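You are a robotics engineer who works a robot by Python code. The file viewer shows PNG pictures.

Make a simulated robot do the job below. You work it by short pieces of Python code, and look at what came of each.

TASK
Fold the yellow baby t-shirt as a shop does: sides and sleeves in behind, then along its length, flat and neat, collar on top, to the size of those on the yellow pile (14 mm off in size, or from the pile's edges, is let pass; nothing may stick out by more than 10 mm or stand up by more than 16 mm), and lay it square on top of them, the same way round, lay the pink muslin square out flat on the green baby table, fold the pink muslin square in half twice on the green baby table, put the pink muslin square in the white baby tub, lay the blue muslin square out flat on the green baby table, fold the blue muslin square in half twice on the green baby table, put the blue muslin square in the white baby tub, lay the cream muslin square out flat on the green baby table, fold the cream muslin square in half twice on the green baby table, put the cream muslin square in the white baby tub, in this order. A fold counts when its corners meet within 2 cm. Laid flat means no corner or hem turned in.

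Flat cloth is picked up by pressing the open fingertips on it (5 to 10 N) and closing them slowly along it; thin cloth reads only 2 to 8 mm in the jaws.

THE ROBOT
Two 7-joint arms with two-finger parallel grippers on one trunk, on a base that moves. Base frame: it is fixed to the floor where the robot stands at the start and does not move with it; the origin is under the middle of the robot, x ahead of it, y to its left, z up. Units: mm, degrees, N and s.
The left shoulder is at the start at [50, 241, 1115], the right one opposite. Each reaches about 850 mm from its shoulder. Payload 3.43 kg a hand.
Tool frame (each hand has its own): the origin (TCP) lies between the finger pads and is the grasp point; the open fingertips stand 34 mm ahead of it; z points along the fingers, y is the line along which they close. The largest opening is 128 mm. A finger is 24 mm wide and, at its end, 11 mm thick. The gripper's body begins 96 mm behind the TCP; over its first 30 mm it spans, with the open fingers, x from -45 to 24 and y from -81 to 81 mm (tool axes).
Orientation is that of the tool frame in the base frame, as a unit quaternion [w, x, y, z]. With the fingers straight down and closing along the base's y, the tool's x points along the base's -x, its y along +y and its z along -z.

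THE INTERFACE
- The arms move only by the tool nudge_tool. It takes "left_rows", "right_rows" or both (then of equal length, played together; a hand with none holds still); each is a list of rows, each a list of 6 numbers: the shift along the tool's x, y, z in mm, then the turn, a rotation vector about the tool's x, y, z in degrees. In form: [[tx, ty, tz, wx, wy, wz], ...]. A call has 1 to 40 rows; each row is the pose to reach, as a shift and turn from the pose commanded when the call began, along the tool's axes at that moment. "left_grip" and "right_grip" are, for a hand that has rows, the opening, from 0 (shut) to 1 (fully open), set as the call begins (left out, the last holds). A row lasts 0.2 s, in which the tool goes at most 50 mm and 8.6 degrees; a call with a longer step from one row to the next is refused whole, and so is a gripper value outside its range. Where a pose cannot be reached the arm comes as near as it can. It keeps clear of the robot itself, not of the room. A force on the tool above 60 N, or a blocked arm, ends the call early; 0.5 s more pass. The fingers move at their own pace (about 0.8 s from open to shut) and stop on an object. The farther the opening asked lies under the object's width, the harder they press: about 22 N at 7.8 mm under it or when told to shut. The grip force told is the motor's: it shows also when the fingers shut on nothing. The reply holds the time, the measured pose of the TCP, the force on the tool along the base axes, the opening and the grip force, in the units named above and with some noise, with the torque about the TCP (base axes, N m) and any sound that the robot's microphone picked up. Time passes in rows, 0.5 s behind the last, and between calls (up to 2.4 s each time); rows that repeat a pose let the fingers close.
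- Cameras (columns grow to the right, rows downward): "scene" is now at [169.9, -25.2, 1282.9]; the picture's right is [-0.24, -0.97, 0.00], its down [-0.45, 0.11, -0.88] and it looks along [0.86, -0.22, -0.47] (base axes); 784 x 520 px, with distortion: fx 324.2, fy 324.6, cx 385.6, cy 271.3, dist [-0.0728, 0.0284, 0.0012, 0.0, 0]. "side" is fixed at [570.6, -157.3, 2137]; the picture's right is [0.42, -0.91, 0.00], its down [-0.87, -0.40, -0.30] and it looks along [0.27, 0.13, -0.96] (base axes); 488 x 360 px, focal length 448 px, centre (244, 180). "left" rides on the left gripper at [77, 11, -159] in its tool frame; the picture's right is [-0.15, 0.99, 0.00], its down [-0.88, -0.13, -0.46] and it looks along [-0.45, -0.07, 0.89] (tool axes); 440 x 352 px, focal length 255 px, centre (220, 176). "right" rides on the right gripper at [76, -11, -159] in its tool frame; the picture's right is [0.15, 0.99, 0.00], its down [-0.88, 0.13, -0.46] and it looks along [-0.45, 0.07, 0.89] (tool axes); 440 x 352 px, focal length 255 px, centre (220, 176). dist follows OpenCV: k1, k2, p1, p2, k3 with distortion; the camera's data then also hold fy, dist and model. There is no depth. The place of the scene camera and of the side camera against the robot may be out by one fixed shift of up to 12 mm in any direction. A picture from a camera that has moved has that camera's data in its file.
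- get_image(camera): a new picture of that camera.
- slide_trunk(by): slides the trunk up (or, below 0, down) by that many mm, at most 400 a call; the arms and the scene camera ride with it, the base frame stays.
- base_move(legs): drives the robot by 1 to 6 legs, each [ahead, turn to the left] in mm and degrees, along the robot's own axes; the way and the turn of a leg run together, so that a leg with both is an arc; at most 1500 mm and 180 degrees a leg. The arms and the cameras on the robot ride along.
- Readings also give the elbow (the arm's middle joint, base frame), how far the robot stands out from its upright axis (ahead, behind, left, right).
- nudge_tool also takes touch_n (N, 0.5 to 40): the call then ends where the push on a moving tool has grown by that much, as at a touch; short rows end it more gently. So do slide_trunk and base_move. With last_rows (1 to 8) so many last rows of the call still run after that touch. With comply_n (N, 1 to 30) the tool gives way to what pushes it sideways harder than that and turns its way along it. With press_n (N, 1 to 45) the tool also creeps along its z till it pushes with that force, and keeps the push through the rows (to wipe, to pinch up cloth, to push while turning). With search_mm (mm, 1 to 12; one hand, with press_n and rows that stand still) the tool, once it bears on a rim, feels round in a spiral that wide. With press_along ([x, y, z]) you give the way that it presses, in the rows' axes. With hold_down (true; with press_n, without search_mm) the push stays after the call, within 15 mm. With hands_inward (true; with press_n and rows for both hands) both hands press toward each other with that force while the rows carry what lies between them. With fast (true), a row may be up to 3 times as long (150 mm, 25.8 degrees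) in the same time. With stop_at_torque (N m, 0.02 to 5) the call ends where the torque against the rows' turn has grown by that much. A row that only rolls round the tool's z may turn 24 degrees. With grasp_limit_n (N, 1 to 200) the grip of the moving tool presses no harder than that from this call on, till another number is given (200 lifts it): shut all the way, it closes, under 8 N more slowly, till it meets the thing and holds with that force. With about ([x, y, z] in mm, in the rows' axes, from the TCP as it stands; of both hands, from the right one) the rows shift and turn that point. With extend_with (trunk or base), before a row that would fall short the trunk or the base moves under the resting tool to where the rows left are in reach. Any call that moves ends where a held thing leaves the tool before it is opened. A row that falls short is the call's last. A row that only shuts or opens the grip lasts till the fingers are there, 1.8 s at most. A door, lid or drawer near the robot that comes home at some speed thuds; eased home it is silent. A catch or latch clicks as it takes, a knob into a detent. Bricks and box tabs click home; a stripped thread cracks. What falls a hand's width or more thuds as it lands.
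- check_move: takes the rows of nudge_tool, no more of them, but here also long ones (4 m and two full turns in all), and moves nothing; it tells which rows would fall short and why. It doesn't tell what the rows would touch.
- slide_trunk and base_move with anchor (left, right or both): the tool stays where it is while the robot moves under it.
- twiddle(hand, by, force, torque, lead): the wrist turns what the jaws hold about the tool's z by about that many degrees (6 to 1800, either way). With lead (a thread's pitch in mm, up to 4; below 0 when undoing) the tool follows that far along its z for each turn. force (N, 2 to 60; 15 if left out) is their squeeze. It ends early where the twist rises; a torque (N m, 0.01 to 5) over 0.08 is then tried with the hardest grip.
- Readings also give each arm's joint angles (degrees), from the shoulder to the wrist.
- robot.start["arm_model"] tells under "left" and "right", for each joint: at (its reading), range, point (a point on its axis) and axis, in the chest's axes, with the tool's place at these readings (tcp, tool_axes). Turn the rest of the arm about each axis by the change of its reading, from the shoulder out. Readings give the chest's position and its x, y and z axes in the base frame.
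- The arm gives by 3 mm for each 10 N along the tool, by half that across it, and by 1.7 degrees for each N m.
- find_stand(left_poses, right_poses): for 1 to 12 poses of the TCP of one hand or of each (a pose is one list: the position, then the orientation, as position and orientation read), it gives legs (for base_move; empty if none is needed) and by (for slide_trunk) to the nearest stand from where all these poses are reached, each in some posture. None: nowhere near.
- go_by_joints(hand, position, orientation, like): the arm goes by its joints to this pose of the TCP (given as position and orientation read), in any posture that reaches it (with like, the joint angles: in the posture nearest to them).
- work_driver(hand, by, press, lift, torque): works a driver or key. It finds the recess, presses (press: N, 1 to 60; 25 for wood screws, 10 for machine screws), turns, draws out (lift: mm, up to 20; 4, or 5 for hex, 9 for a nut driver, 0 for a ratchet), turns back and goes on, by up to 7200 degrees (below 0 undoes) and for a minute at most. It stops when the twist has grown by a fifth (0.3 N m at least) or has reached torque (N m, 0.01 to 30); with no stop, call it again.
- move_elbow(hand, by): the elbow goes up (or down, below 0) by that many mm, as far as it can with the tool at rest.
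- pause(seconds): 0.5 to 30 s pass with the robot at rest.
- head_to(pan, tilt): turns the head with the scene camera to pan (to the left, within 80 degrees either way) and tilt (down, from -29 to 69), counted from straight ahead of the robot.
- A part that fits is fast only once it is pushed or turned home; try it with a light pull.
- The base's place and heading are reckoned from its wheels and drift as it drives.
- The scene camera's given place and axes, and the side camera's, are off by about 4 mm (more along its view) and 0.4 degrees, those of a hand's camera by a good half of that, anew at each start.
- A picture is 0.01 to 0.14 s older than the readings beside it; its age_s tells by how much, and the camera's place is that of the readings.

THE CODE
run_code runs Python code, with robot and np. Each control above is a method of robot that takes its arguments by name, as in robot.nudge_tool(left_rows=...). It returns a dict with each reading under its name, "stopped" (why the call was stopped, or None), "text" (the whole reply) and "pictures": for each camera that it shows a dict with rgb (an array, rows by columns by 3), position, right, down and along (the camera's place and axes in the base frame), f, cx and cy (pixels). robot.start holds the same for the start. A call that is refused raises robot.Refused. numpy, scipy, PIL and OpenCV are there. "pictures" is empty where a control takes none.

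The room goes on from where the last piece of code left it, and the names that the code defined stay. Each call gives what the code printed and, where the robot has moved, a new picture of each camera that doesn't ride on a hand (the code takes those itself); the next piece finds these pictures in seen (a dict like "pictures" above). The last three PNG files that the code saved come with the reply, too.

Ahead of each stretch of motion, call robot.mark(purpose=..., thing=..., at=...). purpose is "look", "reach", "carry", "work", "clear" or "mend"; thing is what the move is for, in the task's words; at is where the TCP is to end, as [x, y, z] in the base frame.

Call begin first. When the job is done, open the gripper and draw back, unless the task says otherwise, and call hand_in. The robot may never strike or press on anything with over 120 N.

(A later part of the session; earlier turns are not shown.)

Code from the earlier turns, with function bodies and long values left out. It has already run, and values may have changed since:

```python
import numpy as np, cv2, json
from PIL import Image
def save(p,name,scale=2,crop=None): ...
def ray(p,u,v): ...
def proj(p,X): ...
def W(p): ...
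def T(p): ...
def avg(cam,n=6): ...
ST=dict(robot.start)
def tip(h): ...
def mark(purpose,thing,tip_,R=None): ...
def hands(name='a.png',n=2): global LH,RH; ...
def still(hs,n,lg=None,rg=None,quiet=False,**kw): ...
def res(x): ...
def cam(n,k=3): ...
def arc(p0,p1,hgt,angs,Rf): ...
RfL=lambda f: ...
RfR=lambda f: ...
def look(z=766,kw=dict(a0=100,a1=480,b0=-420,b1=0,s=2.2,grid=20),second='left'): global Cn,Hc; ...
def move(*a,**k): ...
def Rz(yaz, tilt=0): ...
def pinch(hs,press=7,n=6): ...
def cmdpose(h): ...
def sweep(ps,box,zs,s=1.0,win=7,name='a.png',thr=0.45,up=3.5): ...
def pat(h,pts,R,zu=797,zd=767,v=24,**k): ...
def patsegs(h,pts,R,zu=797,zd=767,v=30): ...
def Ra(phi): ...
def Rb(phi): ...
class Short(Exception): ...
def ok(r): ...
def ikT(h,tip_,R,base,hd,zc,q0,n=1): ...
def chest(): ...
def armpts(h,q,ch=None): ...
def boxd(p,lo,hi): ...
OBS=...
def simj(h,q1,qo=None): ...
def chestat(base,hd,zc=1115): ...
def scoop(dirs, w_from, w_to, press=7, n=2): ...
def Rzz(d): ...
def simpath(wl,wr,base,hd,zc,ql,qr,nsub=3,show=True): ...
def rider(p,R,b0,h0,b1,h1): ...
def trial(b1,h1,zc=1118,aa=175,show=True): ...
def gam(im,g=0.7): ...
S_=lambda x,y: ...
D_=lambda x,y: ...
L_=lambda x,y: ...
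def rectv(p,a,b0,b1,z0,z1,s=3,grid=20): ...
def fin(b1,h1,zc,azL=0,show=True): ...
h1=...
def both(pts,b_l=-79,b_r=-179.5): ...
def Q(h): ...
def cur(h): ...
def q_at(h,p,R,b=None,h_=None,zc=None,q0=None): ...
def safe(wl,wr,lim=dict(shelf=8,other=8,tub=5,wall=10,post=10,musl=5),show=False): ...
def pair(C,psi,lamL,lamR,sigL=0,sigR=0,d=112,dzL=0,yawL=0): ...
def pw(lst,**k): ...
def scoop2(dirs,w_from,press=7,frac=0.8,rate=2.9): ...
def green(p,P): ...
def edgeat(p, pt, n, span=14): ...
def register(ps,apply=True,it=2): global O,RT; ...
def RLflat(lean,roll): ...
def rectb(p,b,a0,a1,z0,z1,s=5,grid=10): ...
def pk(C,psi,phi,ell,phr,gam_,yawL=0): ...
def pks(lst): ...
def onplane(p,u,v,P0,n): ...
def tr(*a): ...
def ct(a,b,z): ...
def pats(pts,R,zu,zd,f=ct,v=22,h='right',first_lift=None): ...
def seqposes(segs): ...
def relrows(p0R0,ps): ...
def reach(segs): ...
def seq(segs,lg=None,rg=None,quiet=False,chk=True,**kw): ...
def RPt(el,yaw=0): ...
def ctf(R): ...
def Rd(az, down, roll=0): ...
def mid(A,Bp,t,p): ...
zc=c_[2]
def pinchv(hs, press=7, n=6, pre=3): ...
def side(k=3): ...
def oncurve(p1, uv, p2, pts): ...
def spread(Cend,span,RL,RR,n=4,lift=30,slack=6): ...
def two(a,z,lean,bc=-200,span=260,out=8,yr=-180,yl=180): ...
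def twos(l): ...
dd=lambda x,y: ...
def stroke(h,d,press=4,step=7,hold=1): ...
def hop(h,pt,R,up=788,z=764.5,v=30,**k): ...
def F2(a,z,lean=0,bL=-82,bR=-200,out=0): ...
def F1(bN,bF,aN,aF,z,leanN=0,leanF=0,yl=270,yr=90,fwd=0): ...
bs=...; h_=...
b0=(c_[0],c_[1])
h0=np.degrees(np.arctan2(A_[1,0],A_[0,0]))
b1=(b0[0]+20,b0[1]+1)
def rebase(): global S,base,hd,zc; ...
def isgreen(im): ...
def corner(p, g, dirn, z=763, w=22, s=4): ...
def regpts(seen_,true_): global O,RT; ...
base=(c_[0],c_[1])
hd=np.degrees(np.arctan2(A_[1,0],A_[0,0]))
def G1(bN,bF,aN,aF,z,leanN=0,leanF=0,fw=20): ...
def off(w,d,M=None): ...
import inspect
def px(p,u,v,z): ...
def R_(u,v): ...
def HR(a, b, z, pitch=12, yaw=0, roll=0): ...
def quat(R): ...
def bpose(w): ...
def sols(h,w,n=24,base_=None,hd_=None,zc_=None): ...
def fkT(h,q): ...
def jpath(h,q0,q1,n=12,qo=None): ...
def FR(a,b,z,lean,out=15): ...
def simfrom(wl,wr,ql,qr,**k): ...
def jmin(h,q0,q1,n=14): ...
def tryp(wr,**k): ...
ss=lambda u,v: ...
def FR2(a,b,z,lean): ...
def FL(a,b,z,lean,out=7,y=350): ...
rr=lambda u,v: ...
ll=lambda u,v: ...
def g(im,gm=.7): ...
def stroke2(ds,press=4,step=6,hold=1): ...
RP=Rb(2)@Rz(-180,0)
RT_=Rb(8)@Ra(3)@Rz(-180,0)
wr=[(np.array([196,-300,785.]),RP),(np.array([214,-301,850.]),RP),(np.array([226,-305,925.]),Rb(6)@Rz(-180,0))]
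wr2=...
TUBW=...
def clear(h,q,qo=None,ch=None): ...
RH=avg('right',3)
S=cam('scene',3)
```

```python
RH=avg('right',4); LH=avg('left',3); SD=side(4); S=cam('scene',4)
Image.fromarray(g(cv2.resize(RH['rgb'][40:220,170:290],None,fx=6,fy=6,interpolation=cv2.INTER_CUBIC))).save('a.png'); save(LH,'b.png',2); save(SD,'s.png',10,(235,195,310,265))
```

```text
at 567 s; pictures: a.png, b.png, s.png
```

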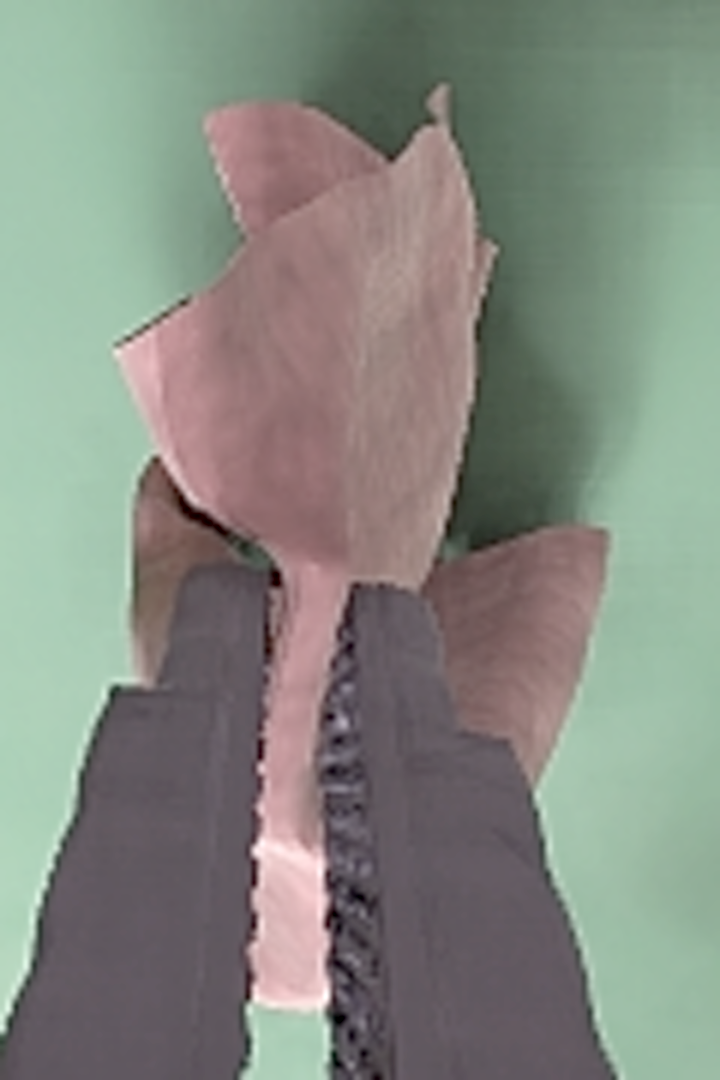

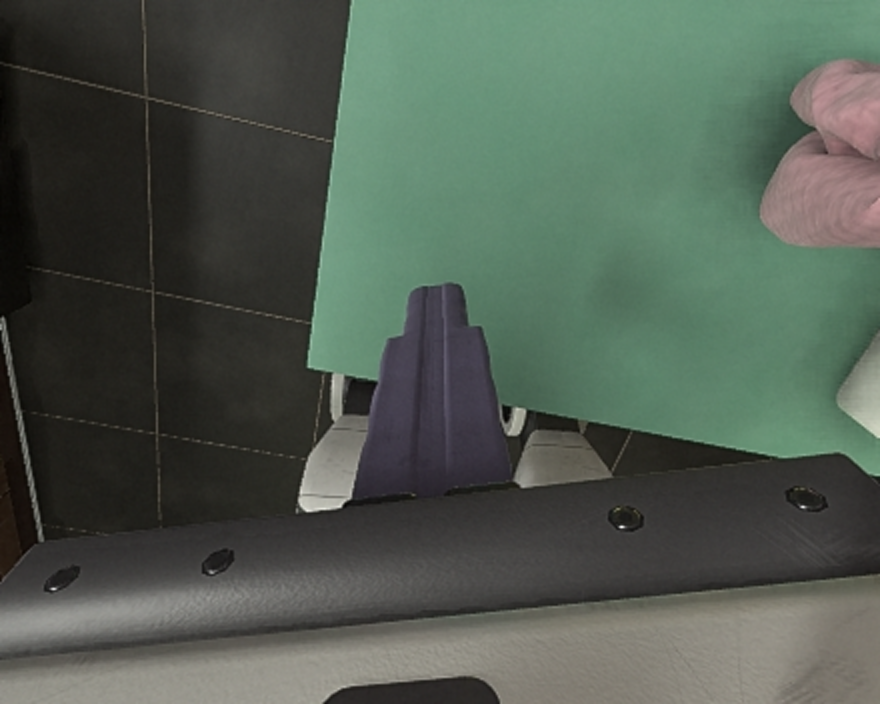

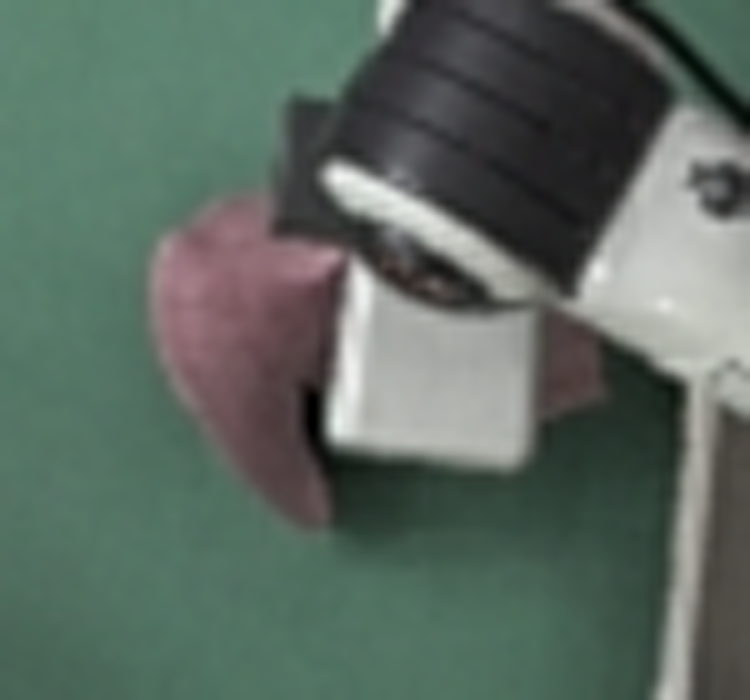

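```python
save(S,'s.png',10,(430,295,530,400))
ss=lambda u,v:(400+u/6,250+v/6); dd=lambda u,v:(235+u/10,195+v/10)
print('corner',tr(ray(S,*ss(268,438)),ray(SD,*dd(162,240))))
print('corner2',tr(ray(S,*ss(268,438)),ray(SD,*dd(152,280))))
print('wing tip',tr(ray(S,*ss(415,835)),ray(SD,*dd(325,530))),tr(ray(S,*ss(415,835)),ray(RH,170+608/6,40+530/6)))
print('peak',tr(ray(S,*ss(490,358)),ray(SD,*dd(340,255))))
print('corner by RH',tr(ray(S,*ss(268,438)),ray(RH,170+290/6,40+1005/6)))
print('right top',tr(ray(S,*ss(700,318)),ray(RH,170+118/6,40+348/6)))
print('bottom1',tr(ray(S,*ss(570,757)),ray(RH,170+495/6,40+245/6)))
print('bottom2',tr(ray(S,*ss(663,700)),ray(RH,170+443/6,40+88/6)))
```

```text
corner (array([ 230. , -235.1,  893. ]), array([1., 1.]))
corner2 (array([ 214.2, -233.1,  913.6]), array([2.1, 2.1]))
wing tip (array([ 174.5, -294.9,  773.3]), array([1., 1.])) (array([ 172.2, -293.2,  778.4]), array([0.4, 0.4]))
peak (array([ 220.9, -284.2,  947. ]), array([0.7, 0.7]))
corner by RH (array([ 223.1, -233.7,  900.9]), array([1.4, 1.4]))
right top (array([ 254.5, -345.9,  932.6]), array([1.7, 1.7]))
bottom1 (array([ 208.9, -347.1,  766.8]), array([0.4, 0.4]))
bottom2 (array([ 225.4, -375.8,  778.3]), array([0.3, 0.3]))
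at 567 s; pictures: s.png
```

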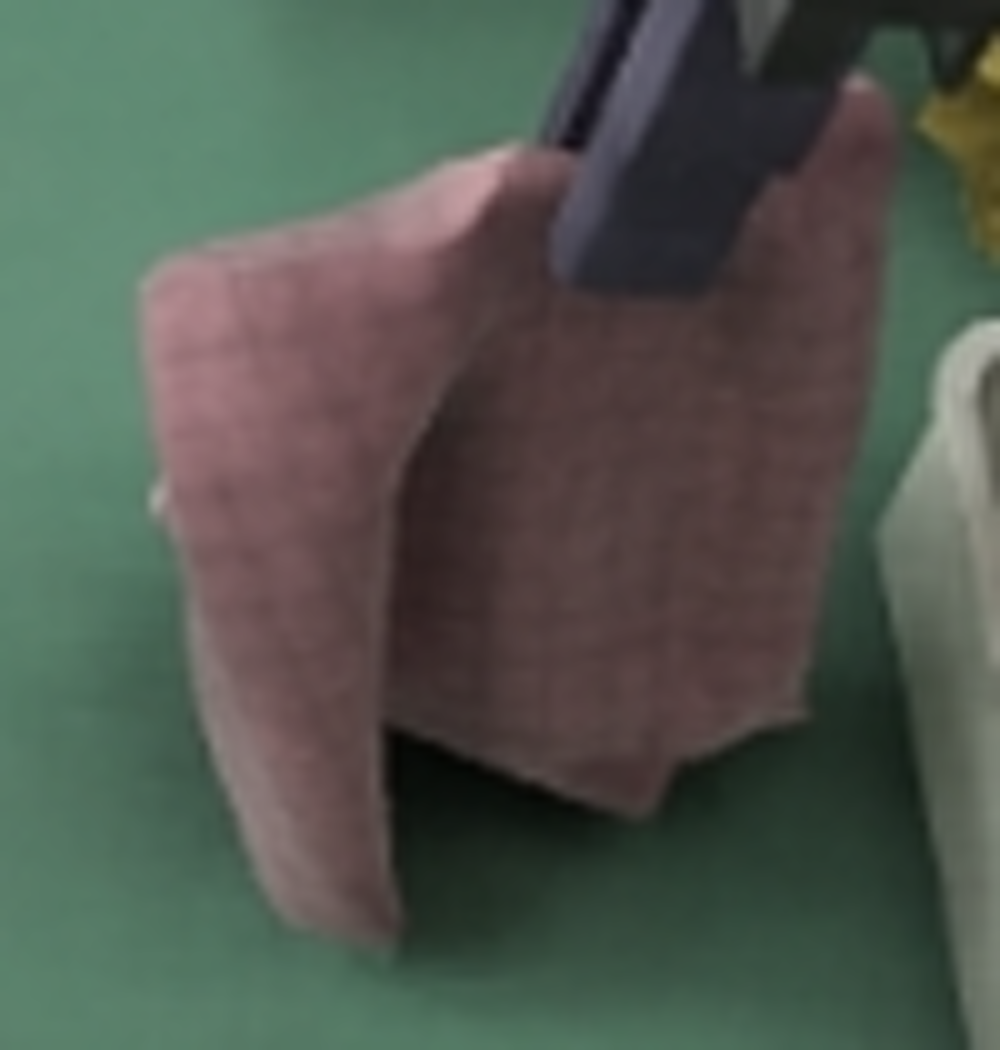

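```python
def LG(a,b,z,lean,fw=0): return (np.array([a,b,z],float),Rb(fw)@Ra(-lean)@Rz(360,0))
def RG(a,b,z,fw=6,out=0): return (np.array([a,b,z],float),Rb(fw)@Ra(out)@Rz(-180,0))
L0=cur('left'); Rn=cur('right')
wl1=[mid(L0,LG(0,0,0,60),.5,(185,-130,915)),LG(222,-200,918,60),LG(223,-257,893,62)]
wl2=[LG(225,-236,915,40,4),LG(228,-229,932,24,6)]; wr2=[Rn,RG(228,-306,931)]
def TB(a,b,z,lean=24,fw=8,out=0): return LG(a,b+77,z,lean,fw),RG(a,b,z,fw,out)
P=[TB(228,-350,990,24),TB(232,-450,995,26,12),TB(238,-522,965,30,15),TB(240,-524,912,30,15),TB(205,-524,868,27,12),TB(155,-524,815,20,8),TB(118,-524,780,16,6)]
safe(wl1+wl2+[p[0] for p in P],[Rn]*3+wr2+[p[1] for p in P],show=True)
print(reach([dict(left=wl1+wl2+[p[0] for p in P],right=[Rn]*3+wr2+[p[1] for p in P])]))
```

```text
0 0.0 e 0.0 0.0 [  94   25 -102  108  -89   79   96] [ 89  41 -91 106  83 -87 -19] [70, 105, 121, 137, 275, 297, 172, 121]
0 1.0 e 0.0 0.0 [ 82  29 -89  86 -69  70  98] [ 94  41 -98 106  86 -83 -18] [61, 105, 121, 144, 251, 231, 172, 136]
1 1.0 e 0.0 0.0 [ 66  32 -82  83 -55  48 110] [ 94  41 -98 106  86 -83 -18] [63, 105, 121, 146, 266, 241, 172, 87]
2 1.0 e 0.0 0.0 [ 62  23 -82  78 -56  44 108] [ 94  41 -98 106  86 -83 -18] [70, 105, 121, 120, 265, 243, 172, 36]
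3 1.0 e 0.0 0.0 [ 79  22 -90  87 -79  50 140] [ 94  41 -98 106  86 -83 -18] [67, 105, 121, 144, 269, 253, 172, 48]
4 1.0 e 0.0 0.0 [ 87  14 -92  86 -87  63 154] [ 95  41 -98 106  87 -83 -19] [67, 104, 126, 163, 272, 270, 174, 41]
5 1.0 e 0.0 0.0 [101   6 -99  83 -76  59 156] [104  49 -98 110  92 -86 -23] [79, 109, 163, 220, 276, 299, 196, 41]
6 1.0 e 0.0 0.0 [ 95  -9 -91  70 -88  62 161] [100  67 -92 115  87 -88 -36] [85, 110, 161, 224, 280, 341, 188, 45]
7 1.0 e 0.0 0.0 [ 86 -20 -88  58 -98  58 158] [ 84  78 -79 114  81 -84 -48] [74, 108, 129, 192, 278, 367, 154, 55]
8 1.0 e 0.0 0.0 [  78  -21  -87   54 -106   56  156] [ 70  78 -74 113  75 -77 -47] [74, 114, 79, 139, 276, 361, 111, 55]
9 1.0 e 0.0 0.0 [  71  -22  -86   56 -113   60  160] [ 58  80 -69 117  72 -74 -45] [112, 151, 41, 97, 306, 390, 118, 48]
10 0.33 e 1.5 0.0 [  71  -23  -90   57 -112   60  163] [ 53  80 -67 118  70 -73 -45] [129, 167, 29, 80, 321, 405, 131, 44]
10 0.67 e 6.2 0.0 [  68  -23  -90   58 -115   62  165] [ 47  81 -65 119  69 -71 -44] [144, 183, 23, 63, 337, 419, 147, 43]
10 1.0 e 11.2 0.0 [  65  -23  -90   60 -118   63  167] [ 42  81 -63 120  67 -70 -43] [160, 200, 20, 47, 352, 432, 163, 43]
11 0.33 e 13.8 0.0 [  63  -23  -90   61 -121   64  168] [ 38  82 -62 121  66 -68 -42] [173, 213, 18, 36, 362, 438, 175, 42]
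11 0.67 e 16.5 0.0 [  60  -23  -90   62 -123   66  169] [ 34  82 -60 121  64 -67 -41] [186, 227, 17, 24, 373, 446, 184, 42]
11 1.0 e 19.3 0.0 [  58  -23  -90   62 -125   67  170] [ 30  82 -59 122  63 -66 -40] [200, 241, 15, 13, 384, 454, 187, 42]
{'shelf': 55.0, 'musl': 104.0, 'tub': 15.0, 'table': 13.0, 'wall': 251.0, 'post': 231.0, 'pile': 110.0, 'other': 36.0}
(37, "left hand would fall short: row 29, 30, 31, 32, 33, 34, 35, 36, 37 (row 29: the arm would meet the robot's body; short by 27.0 mm and 2.0 degrees; no clear posture reaches the last pose from here; it does with the tool turned by [-15.0, -26.0, 4.0] degrees about the base axes; with extend_with the robot looks for a place from which the rows are in reach)")
at 567 s; pictures: scene, side
```

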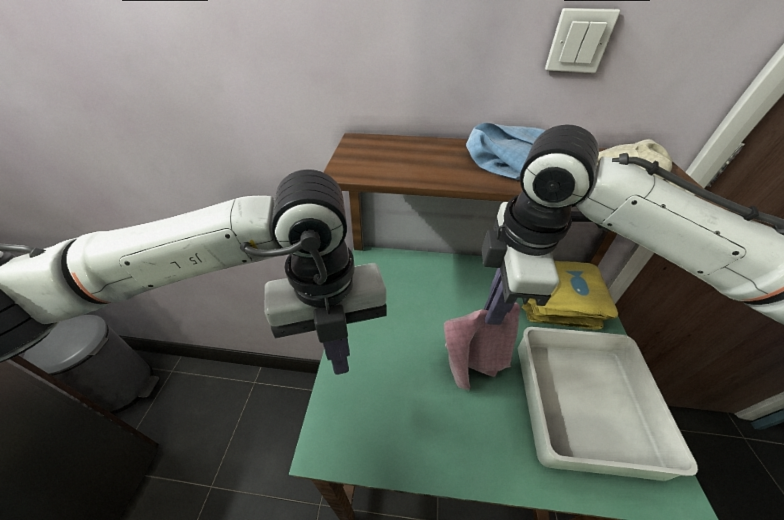

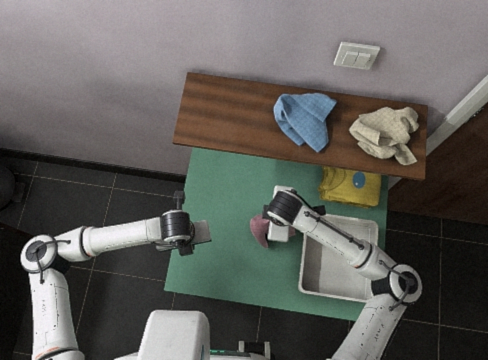

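```python
r=robot.find_stand(left_poses=[bpose(p[0]) for p in P[2:]],right_poses=[bpose(p[1]) for p in P[2:]]); print(r['text'])
for dh in (-15,-22,-28):
    print(dh); simpath([p[0] for p in P[2:]],[p[1] for p in P[2:]],base,hd+dh,zc,np.array([86,-10,-88,58,-98,58,158.]),np.array([84,78,-79,114,81,-84,-48.]),nsub=1)
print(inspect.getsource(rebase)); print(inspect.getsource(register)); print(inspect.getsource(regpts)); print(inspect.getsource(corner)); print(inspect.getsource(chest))
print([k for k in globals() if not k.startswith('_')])
print({k:v for k,v in ST.items() if not k.startswith(('left','right','pict','text'))})
```

```text
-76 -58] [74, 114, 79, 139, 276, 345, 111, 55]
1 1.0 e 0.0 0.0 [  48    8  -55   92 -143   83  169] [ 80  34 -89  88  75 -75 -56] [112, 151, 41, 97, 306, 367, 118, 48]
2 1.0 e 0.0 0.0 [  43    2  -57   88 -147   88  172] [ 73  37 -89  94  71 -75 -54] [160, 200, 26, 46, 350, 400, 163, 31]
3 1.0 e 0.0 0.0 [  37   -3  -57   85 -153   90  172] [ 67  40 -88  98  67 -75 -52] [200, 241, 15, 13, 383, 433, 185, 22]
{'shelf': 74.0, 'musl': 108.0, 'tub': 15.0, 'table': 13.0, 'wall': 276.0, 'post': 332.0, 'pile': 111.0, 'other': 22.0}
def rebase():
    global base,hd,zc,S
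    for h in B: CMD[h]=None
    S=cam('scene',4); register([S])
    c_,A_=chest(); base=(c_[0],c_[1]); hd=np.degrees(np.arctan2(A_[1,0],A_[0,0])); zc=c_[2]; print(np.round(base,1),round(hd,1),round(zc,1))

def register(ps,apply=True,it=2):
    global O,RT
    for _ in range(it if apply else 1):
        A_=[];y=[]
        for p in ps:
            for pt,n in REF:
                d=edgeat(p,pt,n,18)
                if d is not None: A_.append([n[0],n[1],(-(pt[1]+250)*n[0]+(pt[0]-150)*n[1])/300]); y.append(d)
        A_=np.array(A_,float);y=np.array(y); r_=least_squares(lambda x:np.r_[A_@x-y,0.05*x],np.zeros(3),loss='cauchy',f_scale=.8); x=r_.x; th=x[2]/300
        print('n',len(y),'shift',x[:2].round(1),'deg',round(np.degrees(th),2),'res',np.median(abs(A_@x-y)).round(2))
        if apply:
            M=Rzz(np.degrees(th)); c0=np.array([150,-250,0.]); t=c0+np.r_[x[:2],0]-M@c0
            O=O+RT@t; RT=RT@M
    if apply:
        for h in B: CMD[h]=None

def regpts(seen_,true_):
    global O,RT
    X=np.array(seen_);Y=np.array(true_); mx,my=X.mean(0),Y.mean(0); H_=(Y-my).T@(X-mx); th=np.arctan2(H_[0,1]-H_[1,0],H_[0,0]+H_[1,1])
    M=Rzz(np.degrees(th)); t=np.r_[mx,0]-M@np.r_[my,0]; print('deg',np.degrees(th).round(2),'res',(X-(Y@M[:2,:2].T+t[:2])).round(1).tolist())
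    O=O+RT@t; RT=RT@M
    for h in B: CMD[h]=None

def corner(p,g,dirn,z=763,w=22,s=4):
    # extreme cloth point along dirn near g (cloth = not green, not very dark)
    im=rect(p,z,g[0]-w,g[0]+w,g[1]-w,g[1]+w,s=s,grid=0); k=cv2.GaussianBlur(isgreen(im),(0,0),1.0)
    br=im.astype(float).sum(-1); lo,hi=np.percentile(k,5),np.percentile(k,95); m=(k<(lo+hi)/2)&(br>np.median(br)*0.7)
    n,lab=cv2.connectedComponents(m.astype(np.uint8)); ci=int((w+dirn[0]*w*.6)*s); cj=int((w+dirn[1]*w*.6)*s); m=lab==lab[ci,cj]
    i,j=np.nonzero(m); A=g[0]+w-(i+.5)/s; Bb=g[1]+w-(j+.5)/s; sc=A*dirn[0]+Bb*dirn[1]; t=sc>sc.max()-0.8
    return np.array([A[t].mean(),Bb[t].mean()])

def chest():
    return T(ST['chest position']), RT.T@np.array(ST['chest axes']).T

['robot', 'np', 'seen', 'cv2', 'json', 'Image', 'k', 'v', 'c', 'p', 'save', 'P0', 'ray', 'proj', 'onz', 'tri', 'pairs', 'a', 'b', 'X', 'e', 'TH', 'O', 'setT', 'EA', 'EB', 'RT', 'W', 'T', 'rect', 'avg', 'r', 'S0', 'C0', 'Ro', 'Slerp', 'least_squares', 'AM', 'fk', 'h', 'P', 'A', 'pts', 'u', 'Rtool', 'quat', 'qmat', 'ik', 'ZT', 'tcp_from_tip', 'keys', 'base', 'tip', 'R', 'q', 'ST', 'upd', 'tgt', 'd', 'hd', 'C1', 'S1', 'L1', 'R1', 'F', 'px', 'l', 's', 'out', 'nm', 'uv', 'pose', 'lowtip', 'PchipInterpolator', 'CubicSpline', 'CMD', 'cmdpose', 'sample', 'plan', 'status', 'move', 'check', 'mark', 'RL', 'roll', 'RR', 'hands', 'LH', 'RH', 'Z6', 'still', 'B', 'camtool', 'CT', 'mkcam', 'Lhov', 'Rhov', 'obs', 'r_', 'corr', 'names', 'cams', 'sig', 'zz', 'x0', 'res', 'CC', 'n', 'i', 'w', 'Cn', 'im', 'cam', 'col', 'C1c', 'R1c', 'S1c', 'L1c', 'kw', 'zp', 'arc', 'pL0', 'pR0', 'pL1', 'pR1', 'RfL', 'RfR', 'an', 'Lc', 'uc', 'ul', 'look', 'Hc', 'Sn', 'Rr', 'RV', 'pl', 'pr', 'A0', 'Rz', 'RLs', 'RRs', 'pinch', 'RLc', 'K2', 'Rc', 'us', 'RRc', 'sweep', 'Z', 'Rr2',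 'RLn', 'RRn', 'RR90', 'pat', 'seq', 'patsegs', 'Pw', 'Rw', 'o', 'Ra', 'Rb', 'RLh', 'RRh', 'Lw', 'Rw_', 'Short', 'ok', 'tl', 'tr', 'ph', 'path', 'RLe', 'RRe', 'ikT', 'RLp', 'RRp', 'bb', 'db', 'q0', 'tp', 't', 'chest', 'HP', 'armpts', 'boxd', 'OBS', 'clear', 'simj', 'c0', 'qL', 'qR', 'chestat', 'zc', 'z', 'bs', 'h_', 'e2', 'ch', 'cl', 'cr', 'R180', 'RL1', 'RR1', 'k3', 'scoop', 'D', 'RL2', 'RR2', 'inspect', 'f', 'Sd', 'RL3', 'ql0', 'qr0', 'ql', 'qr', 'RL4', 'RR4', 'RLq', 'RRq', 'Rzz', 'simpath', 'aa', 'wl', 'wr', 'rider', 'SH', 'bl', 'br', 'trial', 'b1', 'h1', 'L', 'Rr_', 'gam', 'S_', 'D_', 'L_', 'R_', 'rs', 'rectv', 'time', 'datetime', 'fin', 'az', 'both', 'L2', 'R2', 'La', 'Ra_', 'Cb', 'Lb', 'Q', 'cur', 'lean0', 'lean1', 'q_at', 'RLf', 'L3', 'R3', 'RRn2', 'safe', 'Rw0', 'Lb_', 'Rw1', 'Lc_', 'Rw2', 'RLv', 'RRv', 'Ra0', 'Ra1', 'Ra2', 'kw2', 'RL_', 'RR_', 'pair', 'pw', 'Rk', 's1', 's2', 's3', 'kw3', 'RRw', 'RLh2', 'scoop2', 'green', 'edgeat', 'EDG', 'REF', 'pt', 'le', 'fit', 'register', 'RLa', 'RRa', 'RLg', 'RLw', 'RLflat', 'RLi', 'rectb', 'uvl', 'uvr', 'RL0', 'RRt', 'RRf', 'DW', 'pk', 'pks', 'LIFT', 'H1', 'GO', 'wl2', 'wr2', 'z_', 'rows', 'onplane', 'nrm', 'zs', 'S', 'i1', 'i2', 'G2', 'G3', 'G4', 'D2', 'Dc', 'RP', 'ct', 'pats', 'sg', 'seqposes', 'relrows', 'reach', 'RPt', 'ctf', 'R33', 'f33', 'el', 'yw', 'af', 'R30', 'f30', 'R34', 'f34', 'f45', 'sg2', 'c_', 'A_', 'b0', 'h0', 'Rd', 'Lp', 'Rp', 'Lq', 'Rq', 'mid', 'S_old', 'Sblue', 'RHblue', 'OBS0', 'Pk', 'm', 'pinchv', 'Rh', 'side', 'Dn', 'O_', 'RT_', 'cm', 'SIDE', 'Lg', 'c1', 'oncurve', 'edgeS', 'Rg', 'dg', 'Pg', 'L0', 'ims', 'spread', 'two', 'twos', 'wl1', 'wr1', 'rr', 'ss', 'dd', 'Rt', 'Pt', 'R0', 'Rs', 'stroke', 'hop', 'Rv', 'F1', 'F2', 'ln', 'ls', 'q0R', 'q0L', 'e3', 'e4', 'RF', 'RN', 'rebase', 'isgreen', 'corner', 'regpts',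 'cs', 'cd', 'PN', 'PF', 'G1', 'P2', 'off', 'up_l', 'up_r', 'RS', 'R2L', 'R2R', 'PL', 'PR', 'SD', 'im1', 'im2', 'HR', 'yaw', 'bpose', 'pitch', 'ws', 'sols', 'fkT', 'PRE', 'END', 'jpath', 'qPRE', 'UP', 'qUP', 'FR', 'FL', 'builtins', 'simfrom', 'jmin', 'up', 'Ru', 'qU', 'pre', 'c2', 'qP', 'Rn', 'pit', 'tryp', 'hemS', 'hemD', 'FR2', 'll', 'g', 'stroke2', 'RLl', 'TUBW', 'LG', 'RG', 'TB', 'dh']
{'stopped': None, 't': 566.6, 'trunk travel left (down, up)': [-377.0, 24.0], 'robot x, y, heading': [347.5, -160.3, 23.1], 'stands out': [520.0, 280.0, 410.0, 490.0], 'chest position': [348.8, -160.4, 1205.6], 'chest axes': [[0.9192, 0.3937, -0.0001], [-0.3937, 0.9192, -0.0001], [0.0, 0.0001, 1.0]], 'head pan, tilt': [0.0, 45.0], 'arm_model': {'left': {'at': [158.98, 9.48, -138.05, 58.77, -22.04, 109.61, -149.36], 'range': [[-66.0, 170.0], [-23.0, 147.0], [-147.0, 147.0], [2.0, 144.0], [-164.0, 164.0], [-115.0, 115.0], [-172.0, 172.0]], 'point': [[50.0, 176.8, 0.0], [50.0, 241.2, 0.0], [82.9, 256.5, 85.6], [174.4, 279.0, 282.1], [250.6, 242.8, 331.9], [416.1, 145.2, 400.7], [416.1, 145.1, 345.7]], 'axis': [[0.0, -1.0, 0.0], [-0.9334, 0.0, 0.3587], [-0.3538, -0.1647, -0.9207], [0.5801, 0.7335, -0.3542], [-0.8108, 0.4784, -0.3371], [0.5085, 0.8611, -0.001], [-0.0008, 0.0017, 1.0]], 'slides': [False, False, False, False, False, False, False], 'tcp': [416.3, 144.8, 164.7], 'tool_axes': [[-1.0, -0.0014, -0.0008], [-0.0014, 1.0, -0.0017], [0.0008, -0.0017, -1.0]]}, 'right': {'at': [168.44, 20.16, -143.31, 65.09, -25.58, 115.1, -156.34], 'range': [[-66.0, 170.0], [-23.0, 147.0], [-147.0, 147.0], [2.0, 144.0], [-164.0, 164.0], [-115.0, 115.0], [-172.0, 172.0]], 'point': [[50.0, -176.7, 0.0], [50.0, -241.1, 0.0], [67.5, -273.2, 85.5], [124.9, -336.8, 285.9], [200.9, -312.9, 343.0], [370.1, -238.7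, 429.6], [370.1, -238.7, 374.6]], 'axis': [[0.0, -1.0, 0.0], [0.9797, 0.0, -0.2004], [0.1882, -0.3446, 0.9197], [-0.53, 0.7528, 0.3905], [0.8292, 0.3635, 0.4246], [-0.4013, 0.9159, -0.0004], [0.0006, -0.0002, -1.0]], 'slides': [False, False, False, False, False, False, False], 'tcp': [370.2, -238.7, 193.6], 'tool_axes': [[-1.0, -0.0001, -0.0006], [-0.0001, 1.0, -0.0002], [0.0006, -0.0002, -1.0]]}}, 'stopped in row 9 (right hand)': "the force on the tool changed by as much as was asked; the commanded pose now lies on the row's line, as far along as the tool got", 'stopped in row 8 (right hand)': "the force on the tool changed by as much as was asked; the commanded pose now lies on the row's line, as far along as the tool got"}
at 567 s; pictures: scene, side
```

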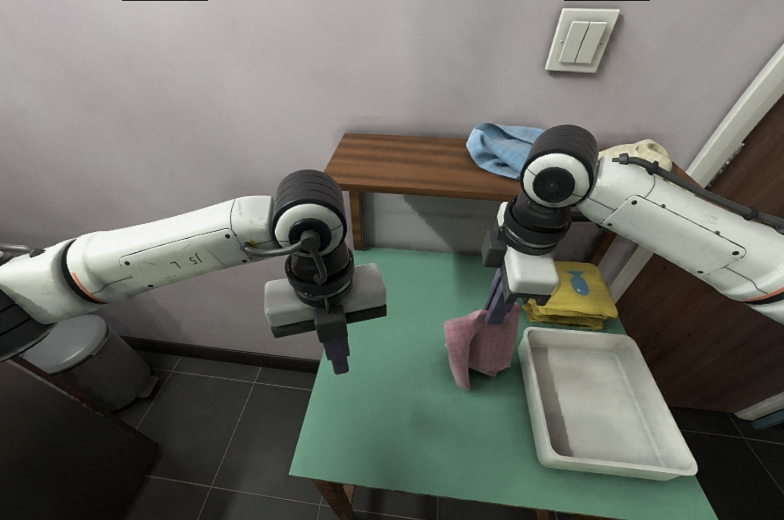

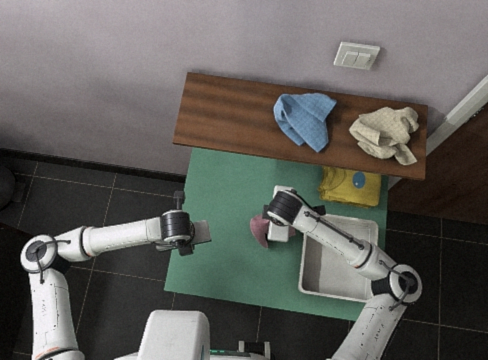

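```python
def LG(a,b,z,lean,fw=0): return (np.array([a,b,z],float),Rb(fw)@Ra(-lean)@Rz(180,0))
def TB(a,b,z,lean=24,fw=8,out=0): return LG(a,b+77,z,lean,fw),RG(a,b,z,fw,out)
P=[TB(238,-522,965,30,12,6),TB(240,-524,912,30,12,6),TB(205,-524,868,27,12,6),TB(155,-524,815,24,8,6),TB(118,-524,780,22,6,6)]
r=robot.find_stand(left_poses=[bpose(p[0]) for p in P],right_poses=[bpose(p[1]) for p in P]); print(r['text'][:200])
for dh in (-15,-22):
    print(dh); simpath([p[0] for p in P],[p[1] for p in P],base,hd+dh,zc,np.array([86,-10,-88,58,-98,58,-20.]),np.array([84,78,-79,114,81,-84,-48.]),nsub=1)
wl1=[mid(L0,LG(0,0,0,60),.5,(185,-130,925)),LG(222,-200,918,60),LG(223,-257,893,62)]
wl2=[LG(225,-236,915,44,4),LG(228,-229,932,30,6)]; wr2=[Rn,RG(228,-306,931,6,6)]
safe(wl1+wl2,[Rn]*3+wr2,show=True); print(reach([dict(left=wl1+wl2,right=[Rn]*3+wr2)]))
print(b0,h0,b1,h1,bs,h_)
```

```text
legs: [[0.0, -63.4], [167.7, 0.0], [0.0, 63.4]]
by: 0.0
-15
0 0.0 e 0.0 0.0 [ 89   1 -91  75 -99  58  -8] [ 91  53 -87  94  89 -80 -58] [67, 102, 130, 193, 272, 362, 153, 55]
0 1.0 e 0.0 0.0 [  82    0  -92   73 -104   55   -9] [ 82  53 -84  93  84 -76 -59] [69, 108, 80, 140, 270, 351, 110, 55]
1 1.0 e 0.0 0.0 [  78   -1  -94   76 -112   56   -1] [ 72  57 -81 101  78 -73 -56] [112, 151, 41, 97, 306, 361, 118, 46]
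2 1.0 e 0.0 0.0 [  72   -4  -96   77 -116   58    3] [ 63  60 -78 105  74 -72 -54] [160, 199, 26, 45, 349, 373, 163, 35]
3 1.0 e 0.0 0.0 [  67   -6  -97   76 -120   59    7] [ 54  62 -76 108  70 -70 -53] [200, 241, 13, 11, 382, 384, 184, 29]
{'shelf': 67.0, 'musl': 102.0, 'tub': 13.0, 'table': 11.0, 'wall': 270.0, 'post': 351.0, 'pile': 110.0, 'other': 29.0}
-22
0 0.0 e 0.0 0.0 [  89   11  -91   84 -102   59   -1] [ 91  41 -88  86  90 -79 -61] [67, 102, 130, 193, 272, 342, 153, 55]
0 1.0 e 0.0 0.0 [  83   11  -92   82 -108   55   -2] [ 83  41 -86  85  85 -76 -62] [69, 108, 80, 140, 270, 331, 110, 55]
1 1.0 e 0.0 0.0 [  79    8  -95   85 -115   57    6] [ 76  46 -83  93  79 -73 -59] [112, 151, 41, 97, 306, 337, 118, 46]
2 1.0 e 0.0 0.0 [  73    5  -97   84 -118   58   11] [ 68  49 -83  98  75 -73 -57] [160, 199, 26, 45, 349, 343, 163, 35]
3 1.0 e 0.0 0.0 [  69    2  -98   84 -122   59   14] [ 61  52 -81 102  71 -71 -56] [170, 229, 13, 11, 374, 351, 184, 29]
{'shelf': 67.0, 'musl': 102.0, 'tub': 13.0, 'table': 11.0, 'wall': 270.0, 'post': 331.0, 'pile': 110.0, 'other': 29.0}
0 0.0 e 0.0 0.0 [  94   25 -102  108  -89   79   96] [ 89  41 -91 106  83 -87 -19] [70, 105, 121, 137, 275, 297, 172, 121]
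0 1.0 e 0.0 0.0 [  75   41  -83  116 -107   59   39] [ 94  41 -98 106  86 -83 -18] [70, 105, 121, 152, 275, 307, 172, 141]
1 1.0 e 0.0 0.0 [ 58  30 -70  83 -65  54 -66] [ 94  41 -98 106  86 -83 -18] [63, 105, 121, 146, 266, 241, 172, 87]
2 1.0 e 0.0 0.0 [ 56  22 -71  78 -67  49 -67] [ 94  41 -98 106  86 -83 -18] [70, 105, 121, 120, 265, 243, 172, 36]
3 1.0 e 0.0 0.0 [ 70  23 -80  87 -83  54 -43] [ 94  41 -98 106  86 -83 -18] [67, 105, 121, 143, 268, 250, 172, 49]
4 1.0 e 0.0 0.0 [ 82  18 -87  88 -88  61 -30] [ 91  46 -93 108  87 -80 -22] [67, 104, 125, 162, 271, 262, 174, 55]
{'shelf': 63.0, 'musl': 104.0, 'tub': 121.0, 'table': 120.0, 'wall': 265.0, 'post': 241.0, 'pile': 172.0, 'other': 36.0}
(26, 'every row is in reach')
(np.float64(-278.67445982314473), np.float64(-188.93719552435584)) -0.3044578586622745 (np.float64(-258.67445982314473), np.float64(-187.93719552435584)) -18 (-278, -189) 12
at 567 s; pictures: scene, side
```

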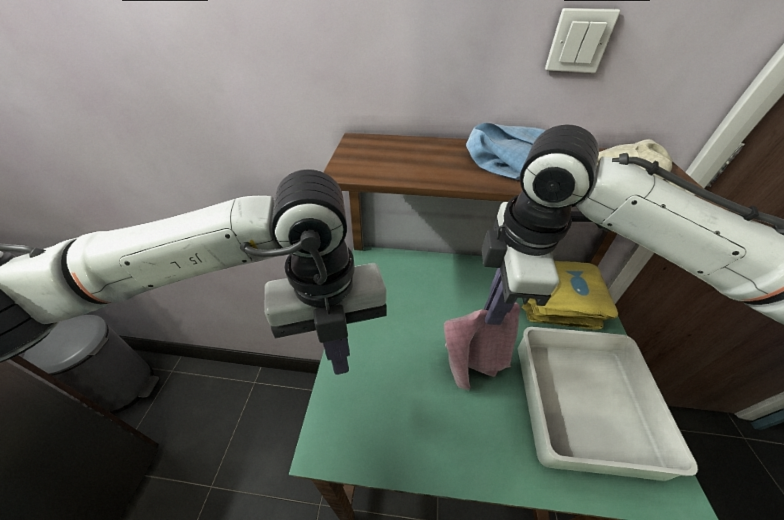

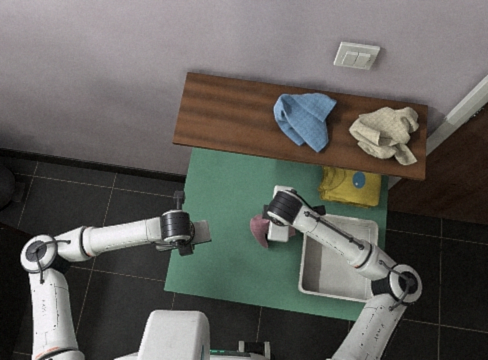

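```python
mark('reach','pink muslin square',(223,-257,893),wl1[-1][1])
seq([dict(left=wl1[:2],v=30,w=8)],lg=60)
LH=avg('left',3); S=cam('scene',3)
im=cv2.resize(LH['rgb'],None,fx=3,fy=3,interpolation=cv2.INTER_CUBIC)
for X in [(224,-233,901),(223,-257,893),(221,-284,947)]:
    u,v=proj(LH,W(np.array([X],float)))[0]; cv2.drawMarker(im,(int(u*3),int(v*3)),(0,255,255),cv2.MARKER_CROSS,14,1)
Image.fromarray(im).save('a.png'); save(S,'s.png',6,(380,250,560,420))
```

```text
t 571.6 rows 18
left tip [ 222.2 -199.6  917.6] z [-0.01, -0.87, -0.5] w 60.4 gf 0.1 F [-0.8 -0.6  2. ] q [54.0, 28.0, -63.0, 83.0, -71.0, 58.0, -64.0] el [ -18.  215. 1045.]
at 572 s; pictures: scene, side, a.png, s.png
```

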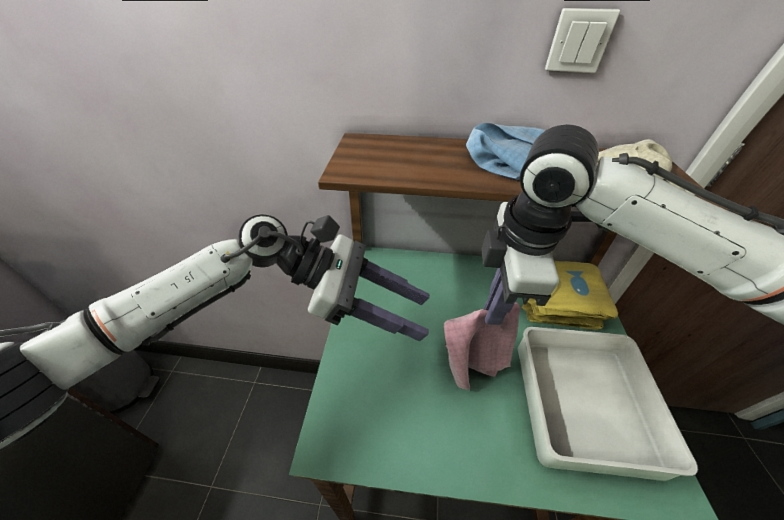

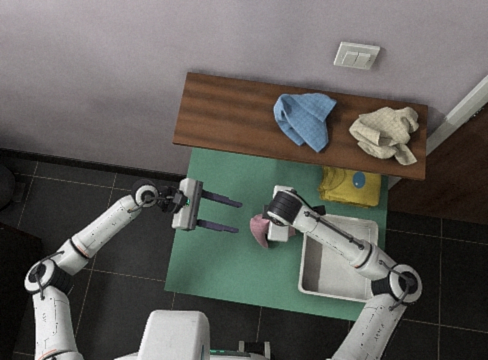

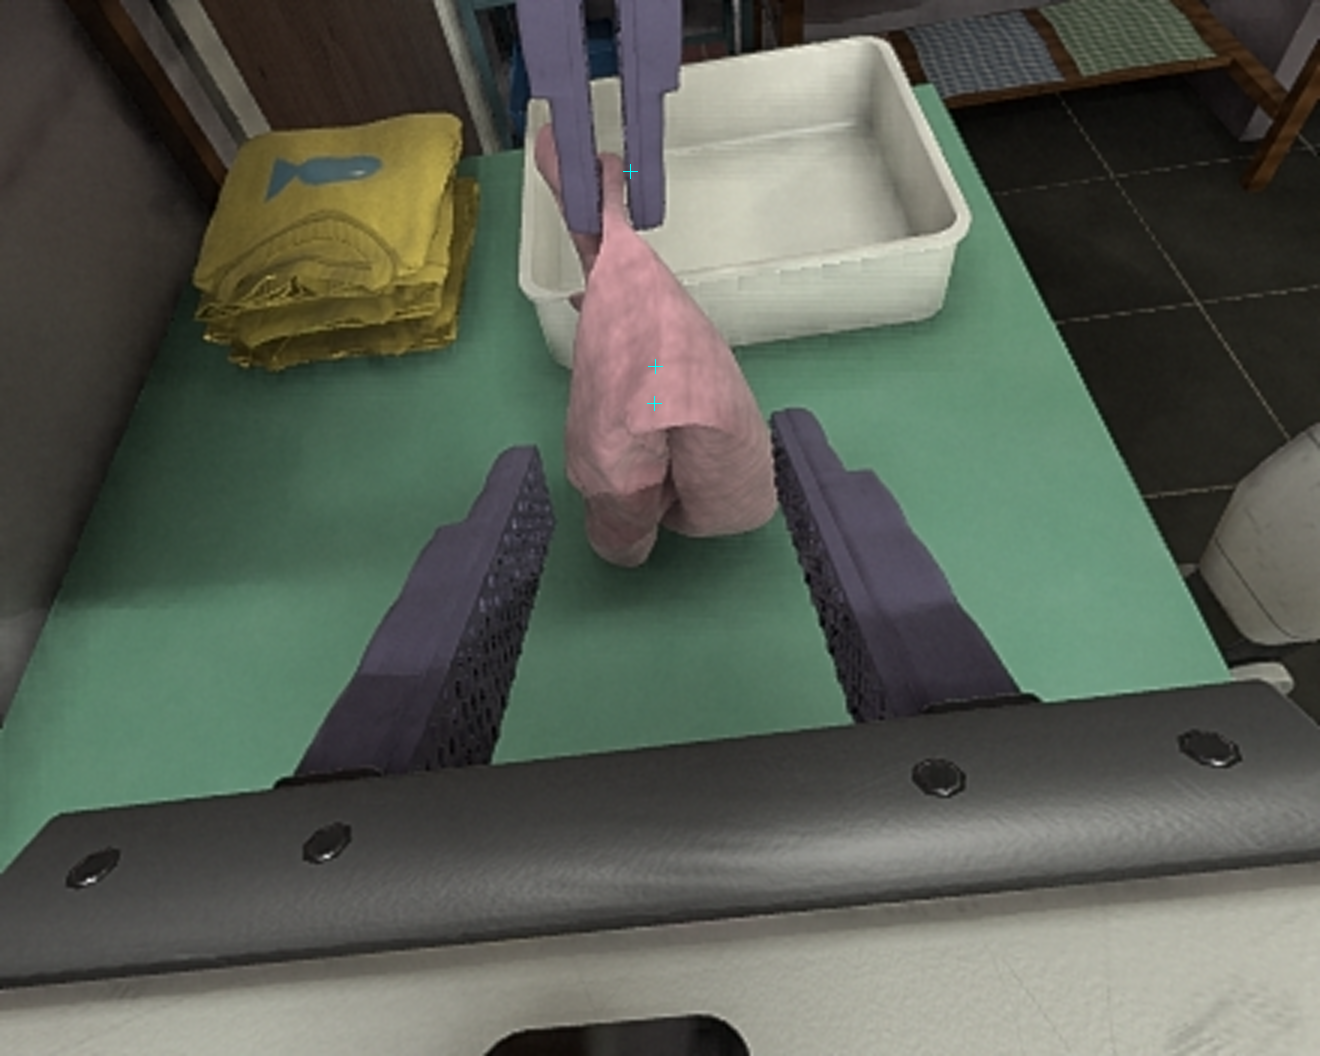

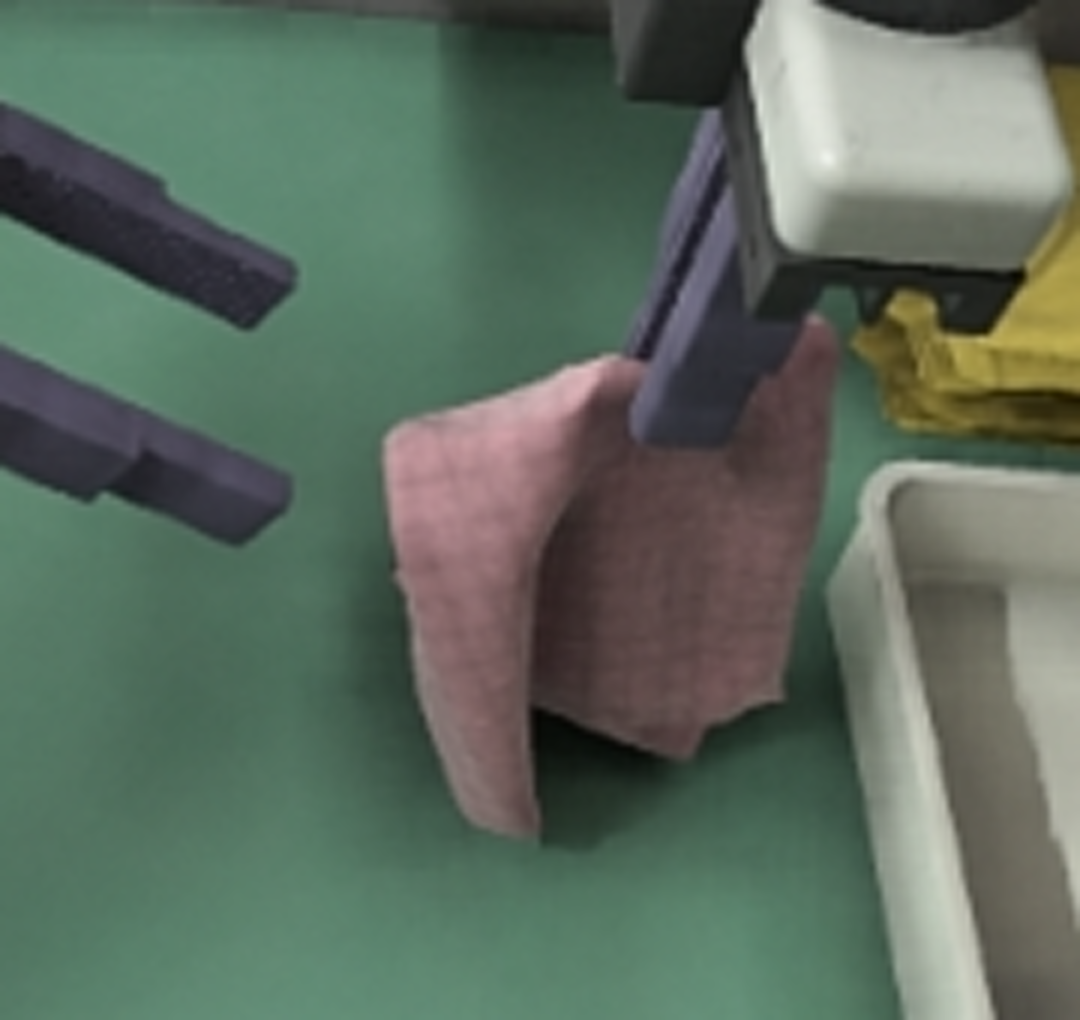

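```python
seq([dict(left=[LG(222,-254,892,62)],v=18)],quiet=True)
still(['left'],5,lg=0,grasp_limit_n=200)
mark('carry','pink muslin square',(118,-524,780),RT_)
wl2=[LG(225,-236,918,46,3),LG(228,-229,950,32,6),LG(228,-229,990,30,6)]; wr2=[off(Rn,(0,0,5)),RG(228,-306,950,6,4),RG(228,-306,988,6,6)]
safe(wl2,wr2)
seq([dict(left=wl2,right=wr2,v=20,w=6)])
hands('a.png',2); S=cam('scene',3); save(S,'s.png',6,(400,210,580,380))
```

```text
['left_mean force: [-0.38, -0.71, 0.16]', 'right_mean force: [0.64, -0.88, -0.39]']
t 579.0
left tip [ 222.6 -253.5  891.3] z [-0.0, -0.88, -0.47] w 7.0 gf 12.3 F [-0.5 -0.7  0.4] q [51.0, 20.0, -64.0, 78.0, -73.0, 54.0, -66.0] el [  -8.  176. 1026.]
{'shelf': 64.0, 'musl': 104.0, 'tub': 121.0, 'table': 119.0, 'wall': 265.0, 'post': 242.0, 'pile': 172.0, 'other': 40.0}
t 581.5 rows 10
left tip [ 228.1 -228.9  989.2] z [0.09, -0.5, -0.86] w 7.0 gf 11.6 F [-0.4 -2.7  0.3] q [81.0, 16.0, -75.0, 88.0, -91.0, 72.0, -29.0] el [  56.  162. 1164.]
right tip [ 228.3 -306.   987.9] z [0.11, 0.1, -0.99] w 8.8 gf 22.1 F [-0.   0.9  0.7] q [76.0, 42.0, -62.0, 107.0, 81.0, -102.0, -24.0] el [  74. -588. 1155.]
at 582 s; pictures: scene, side, a.png, s.png
```

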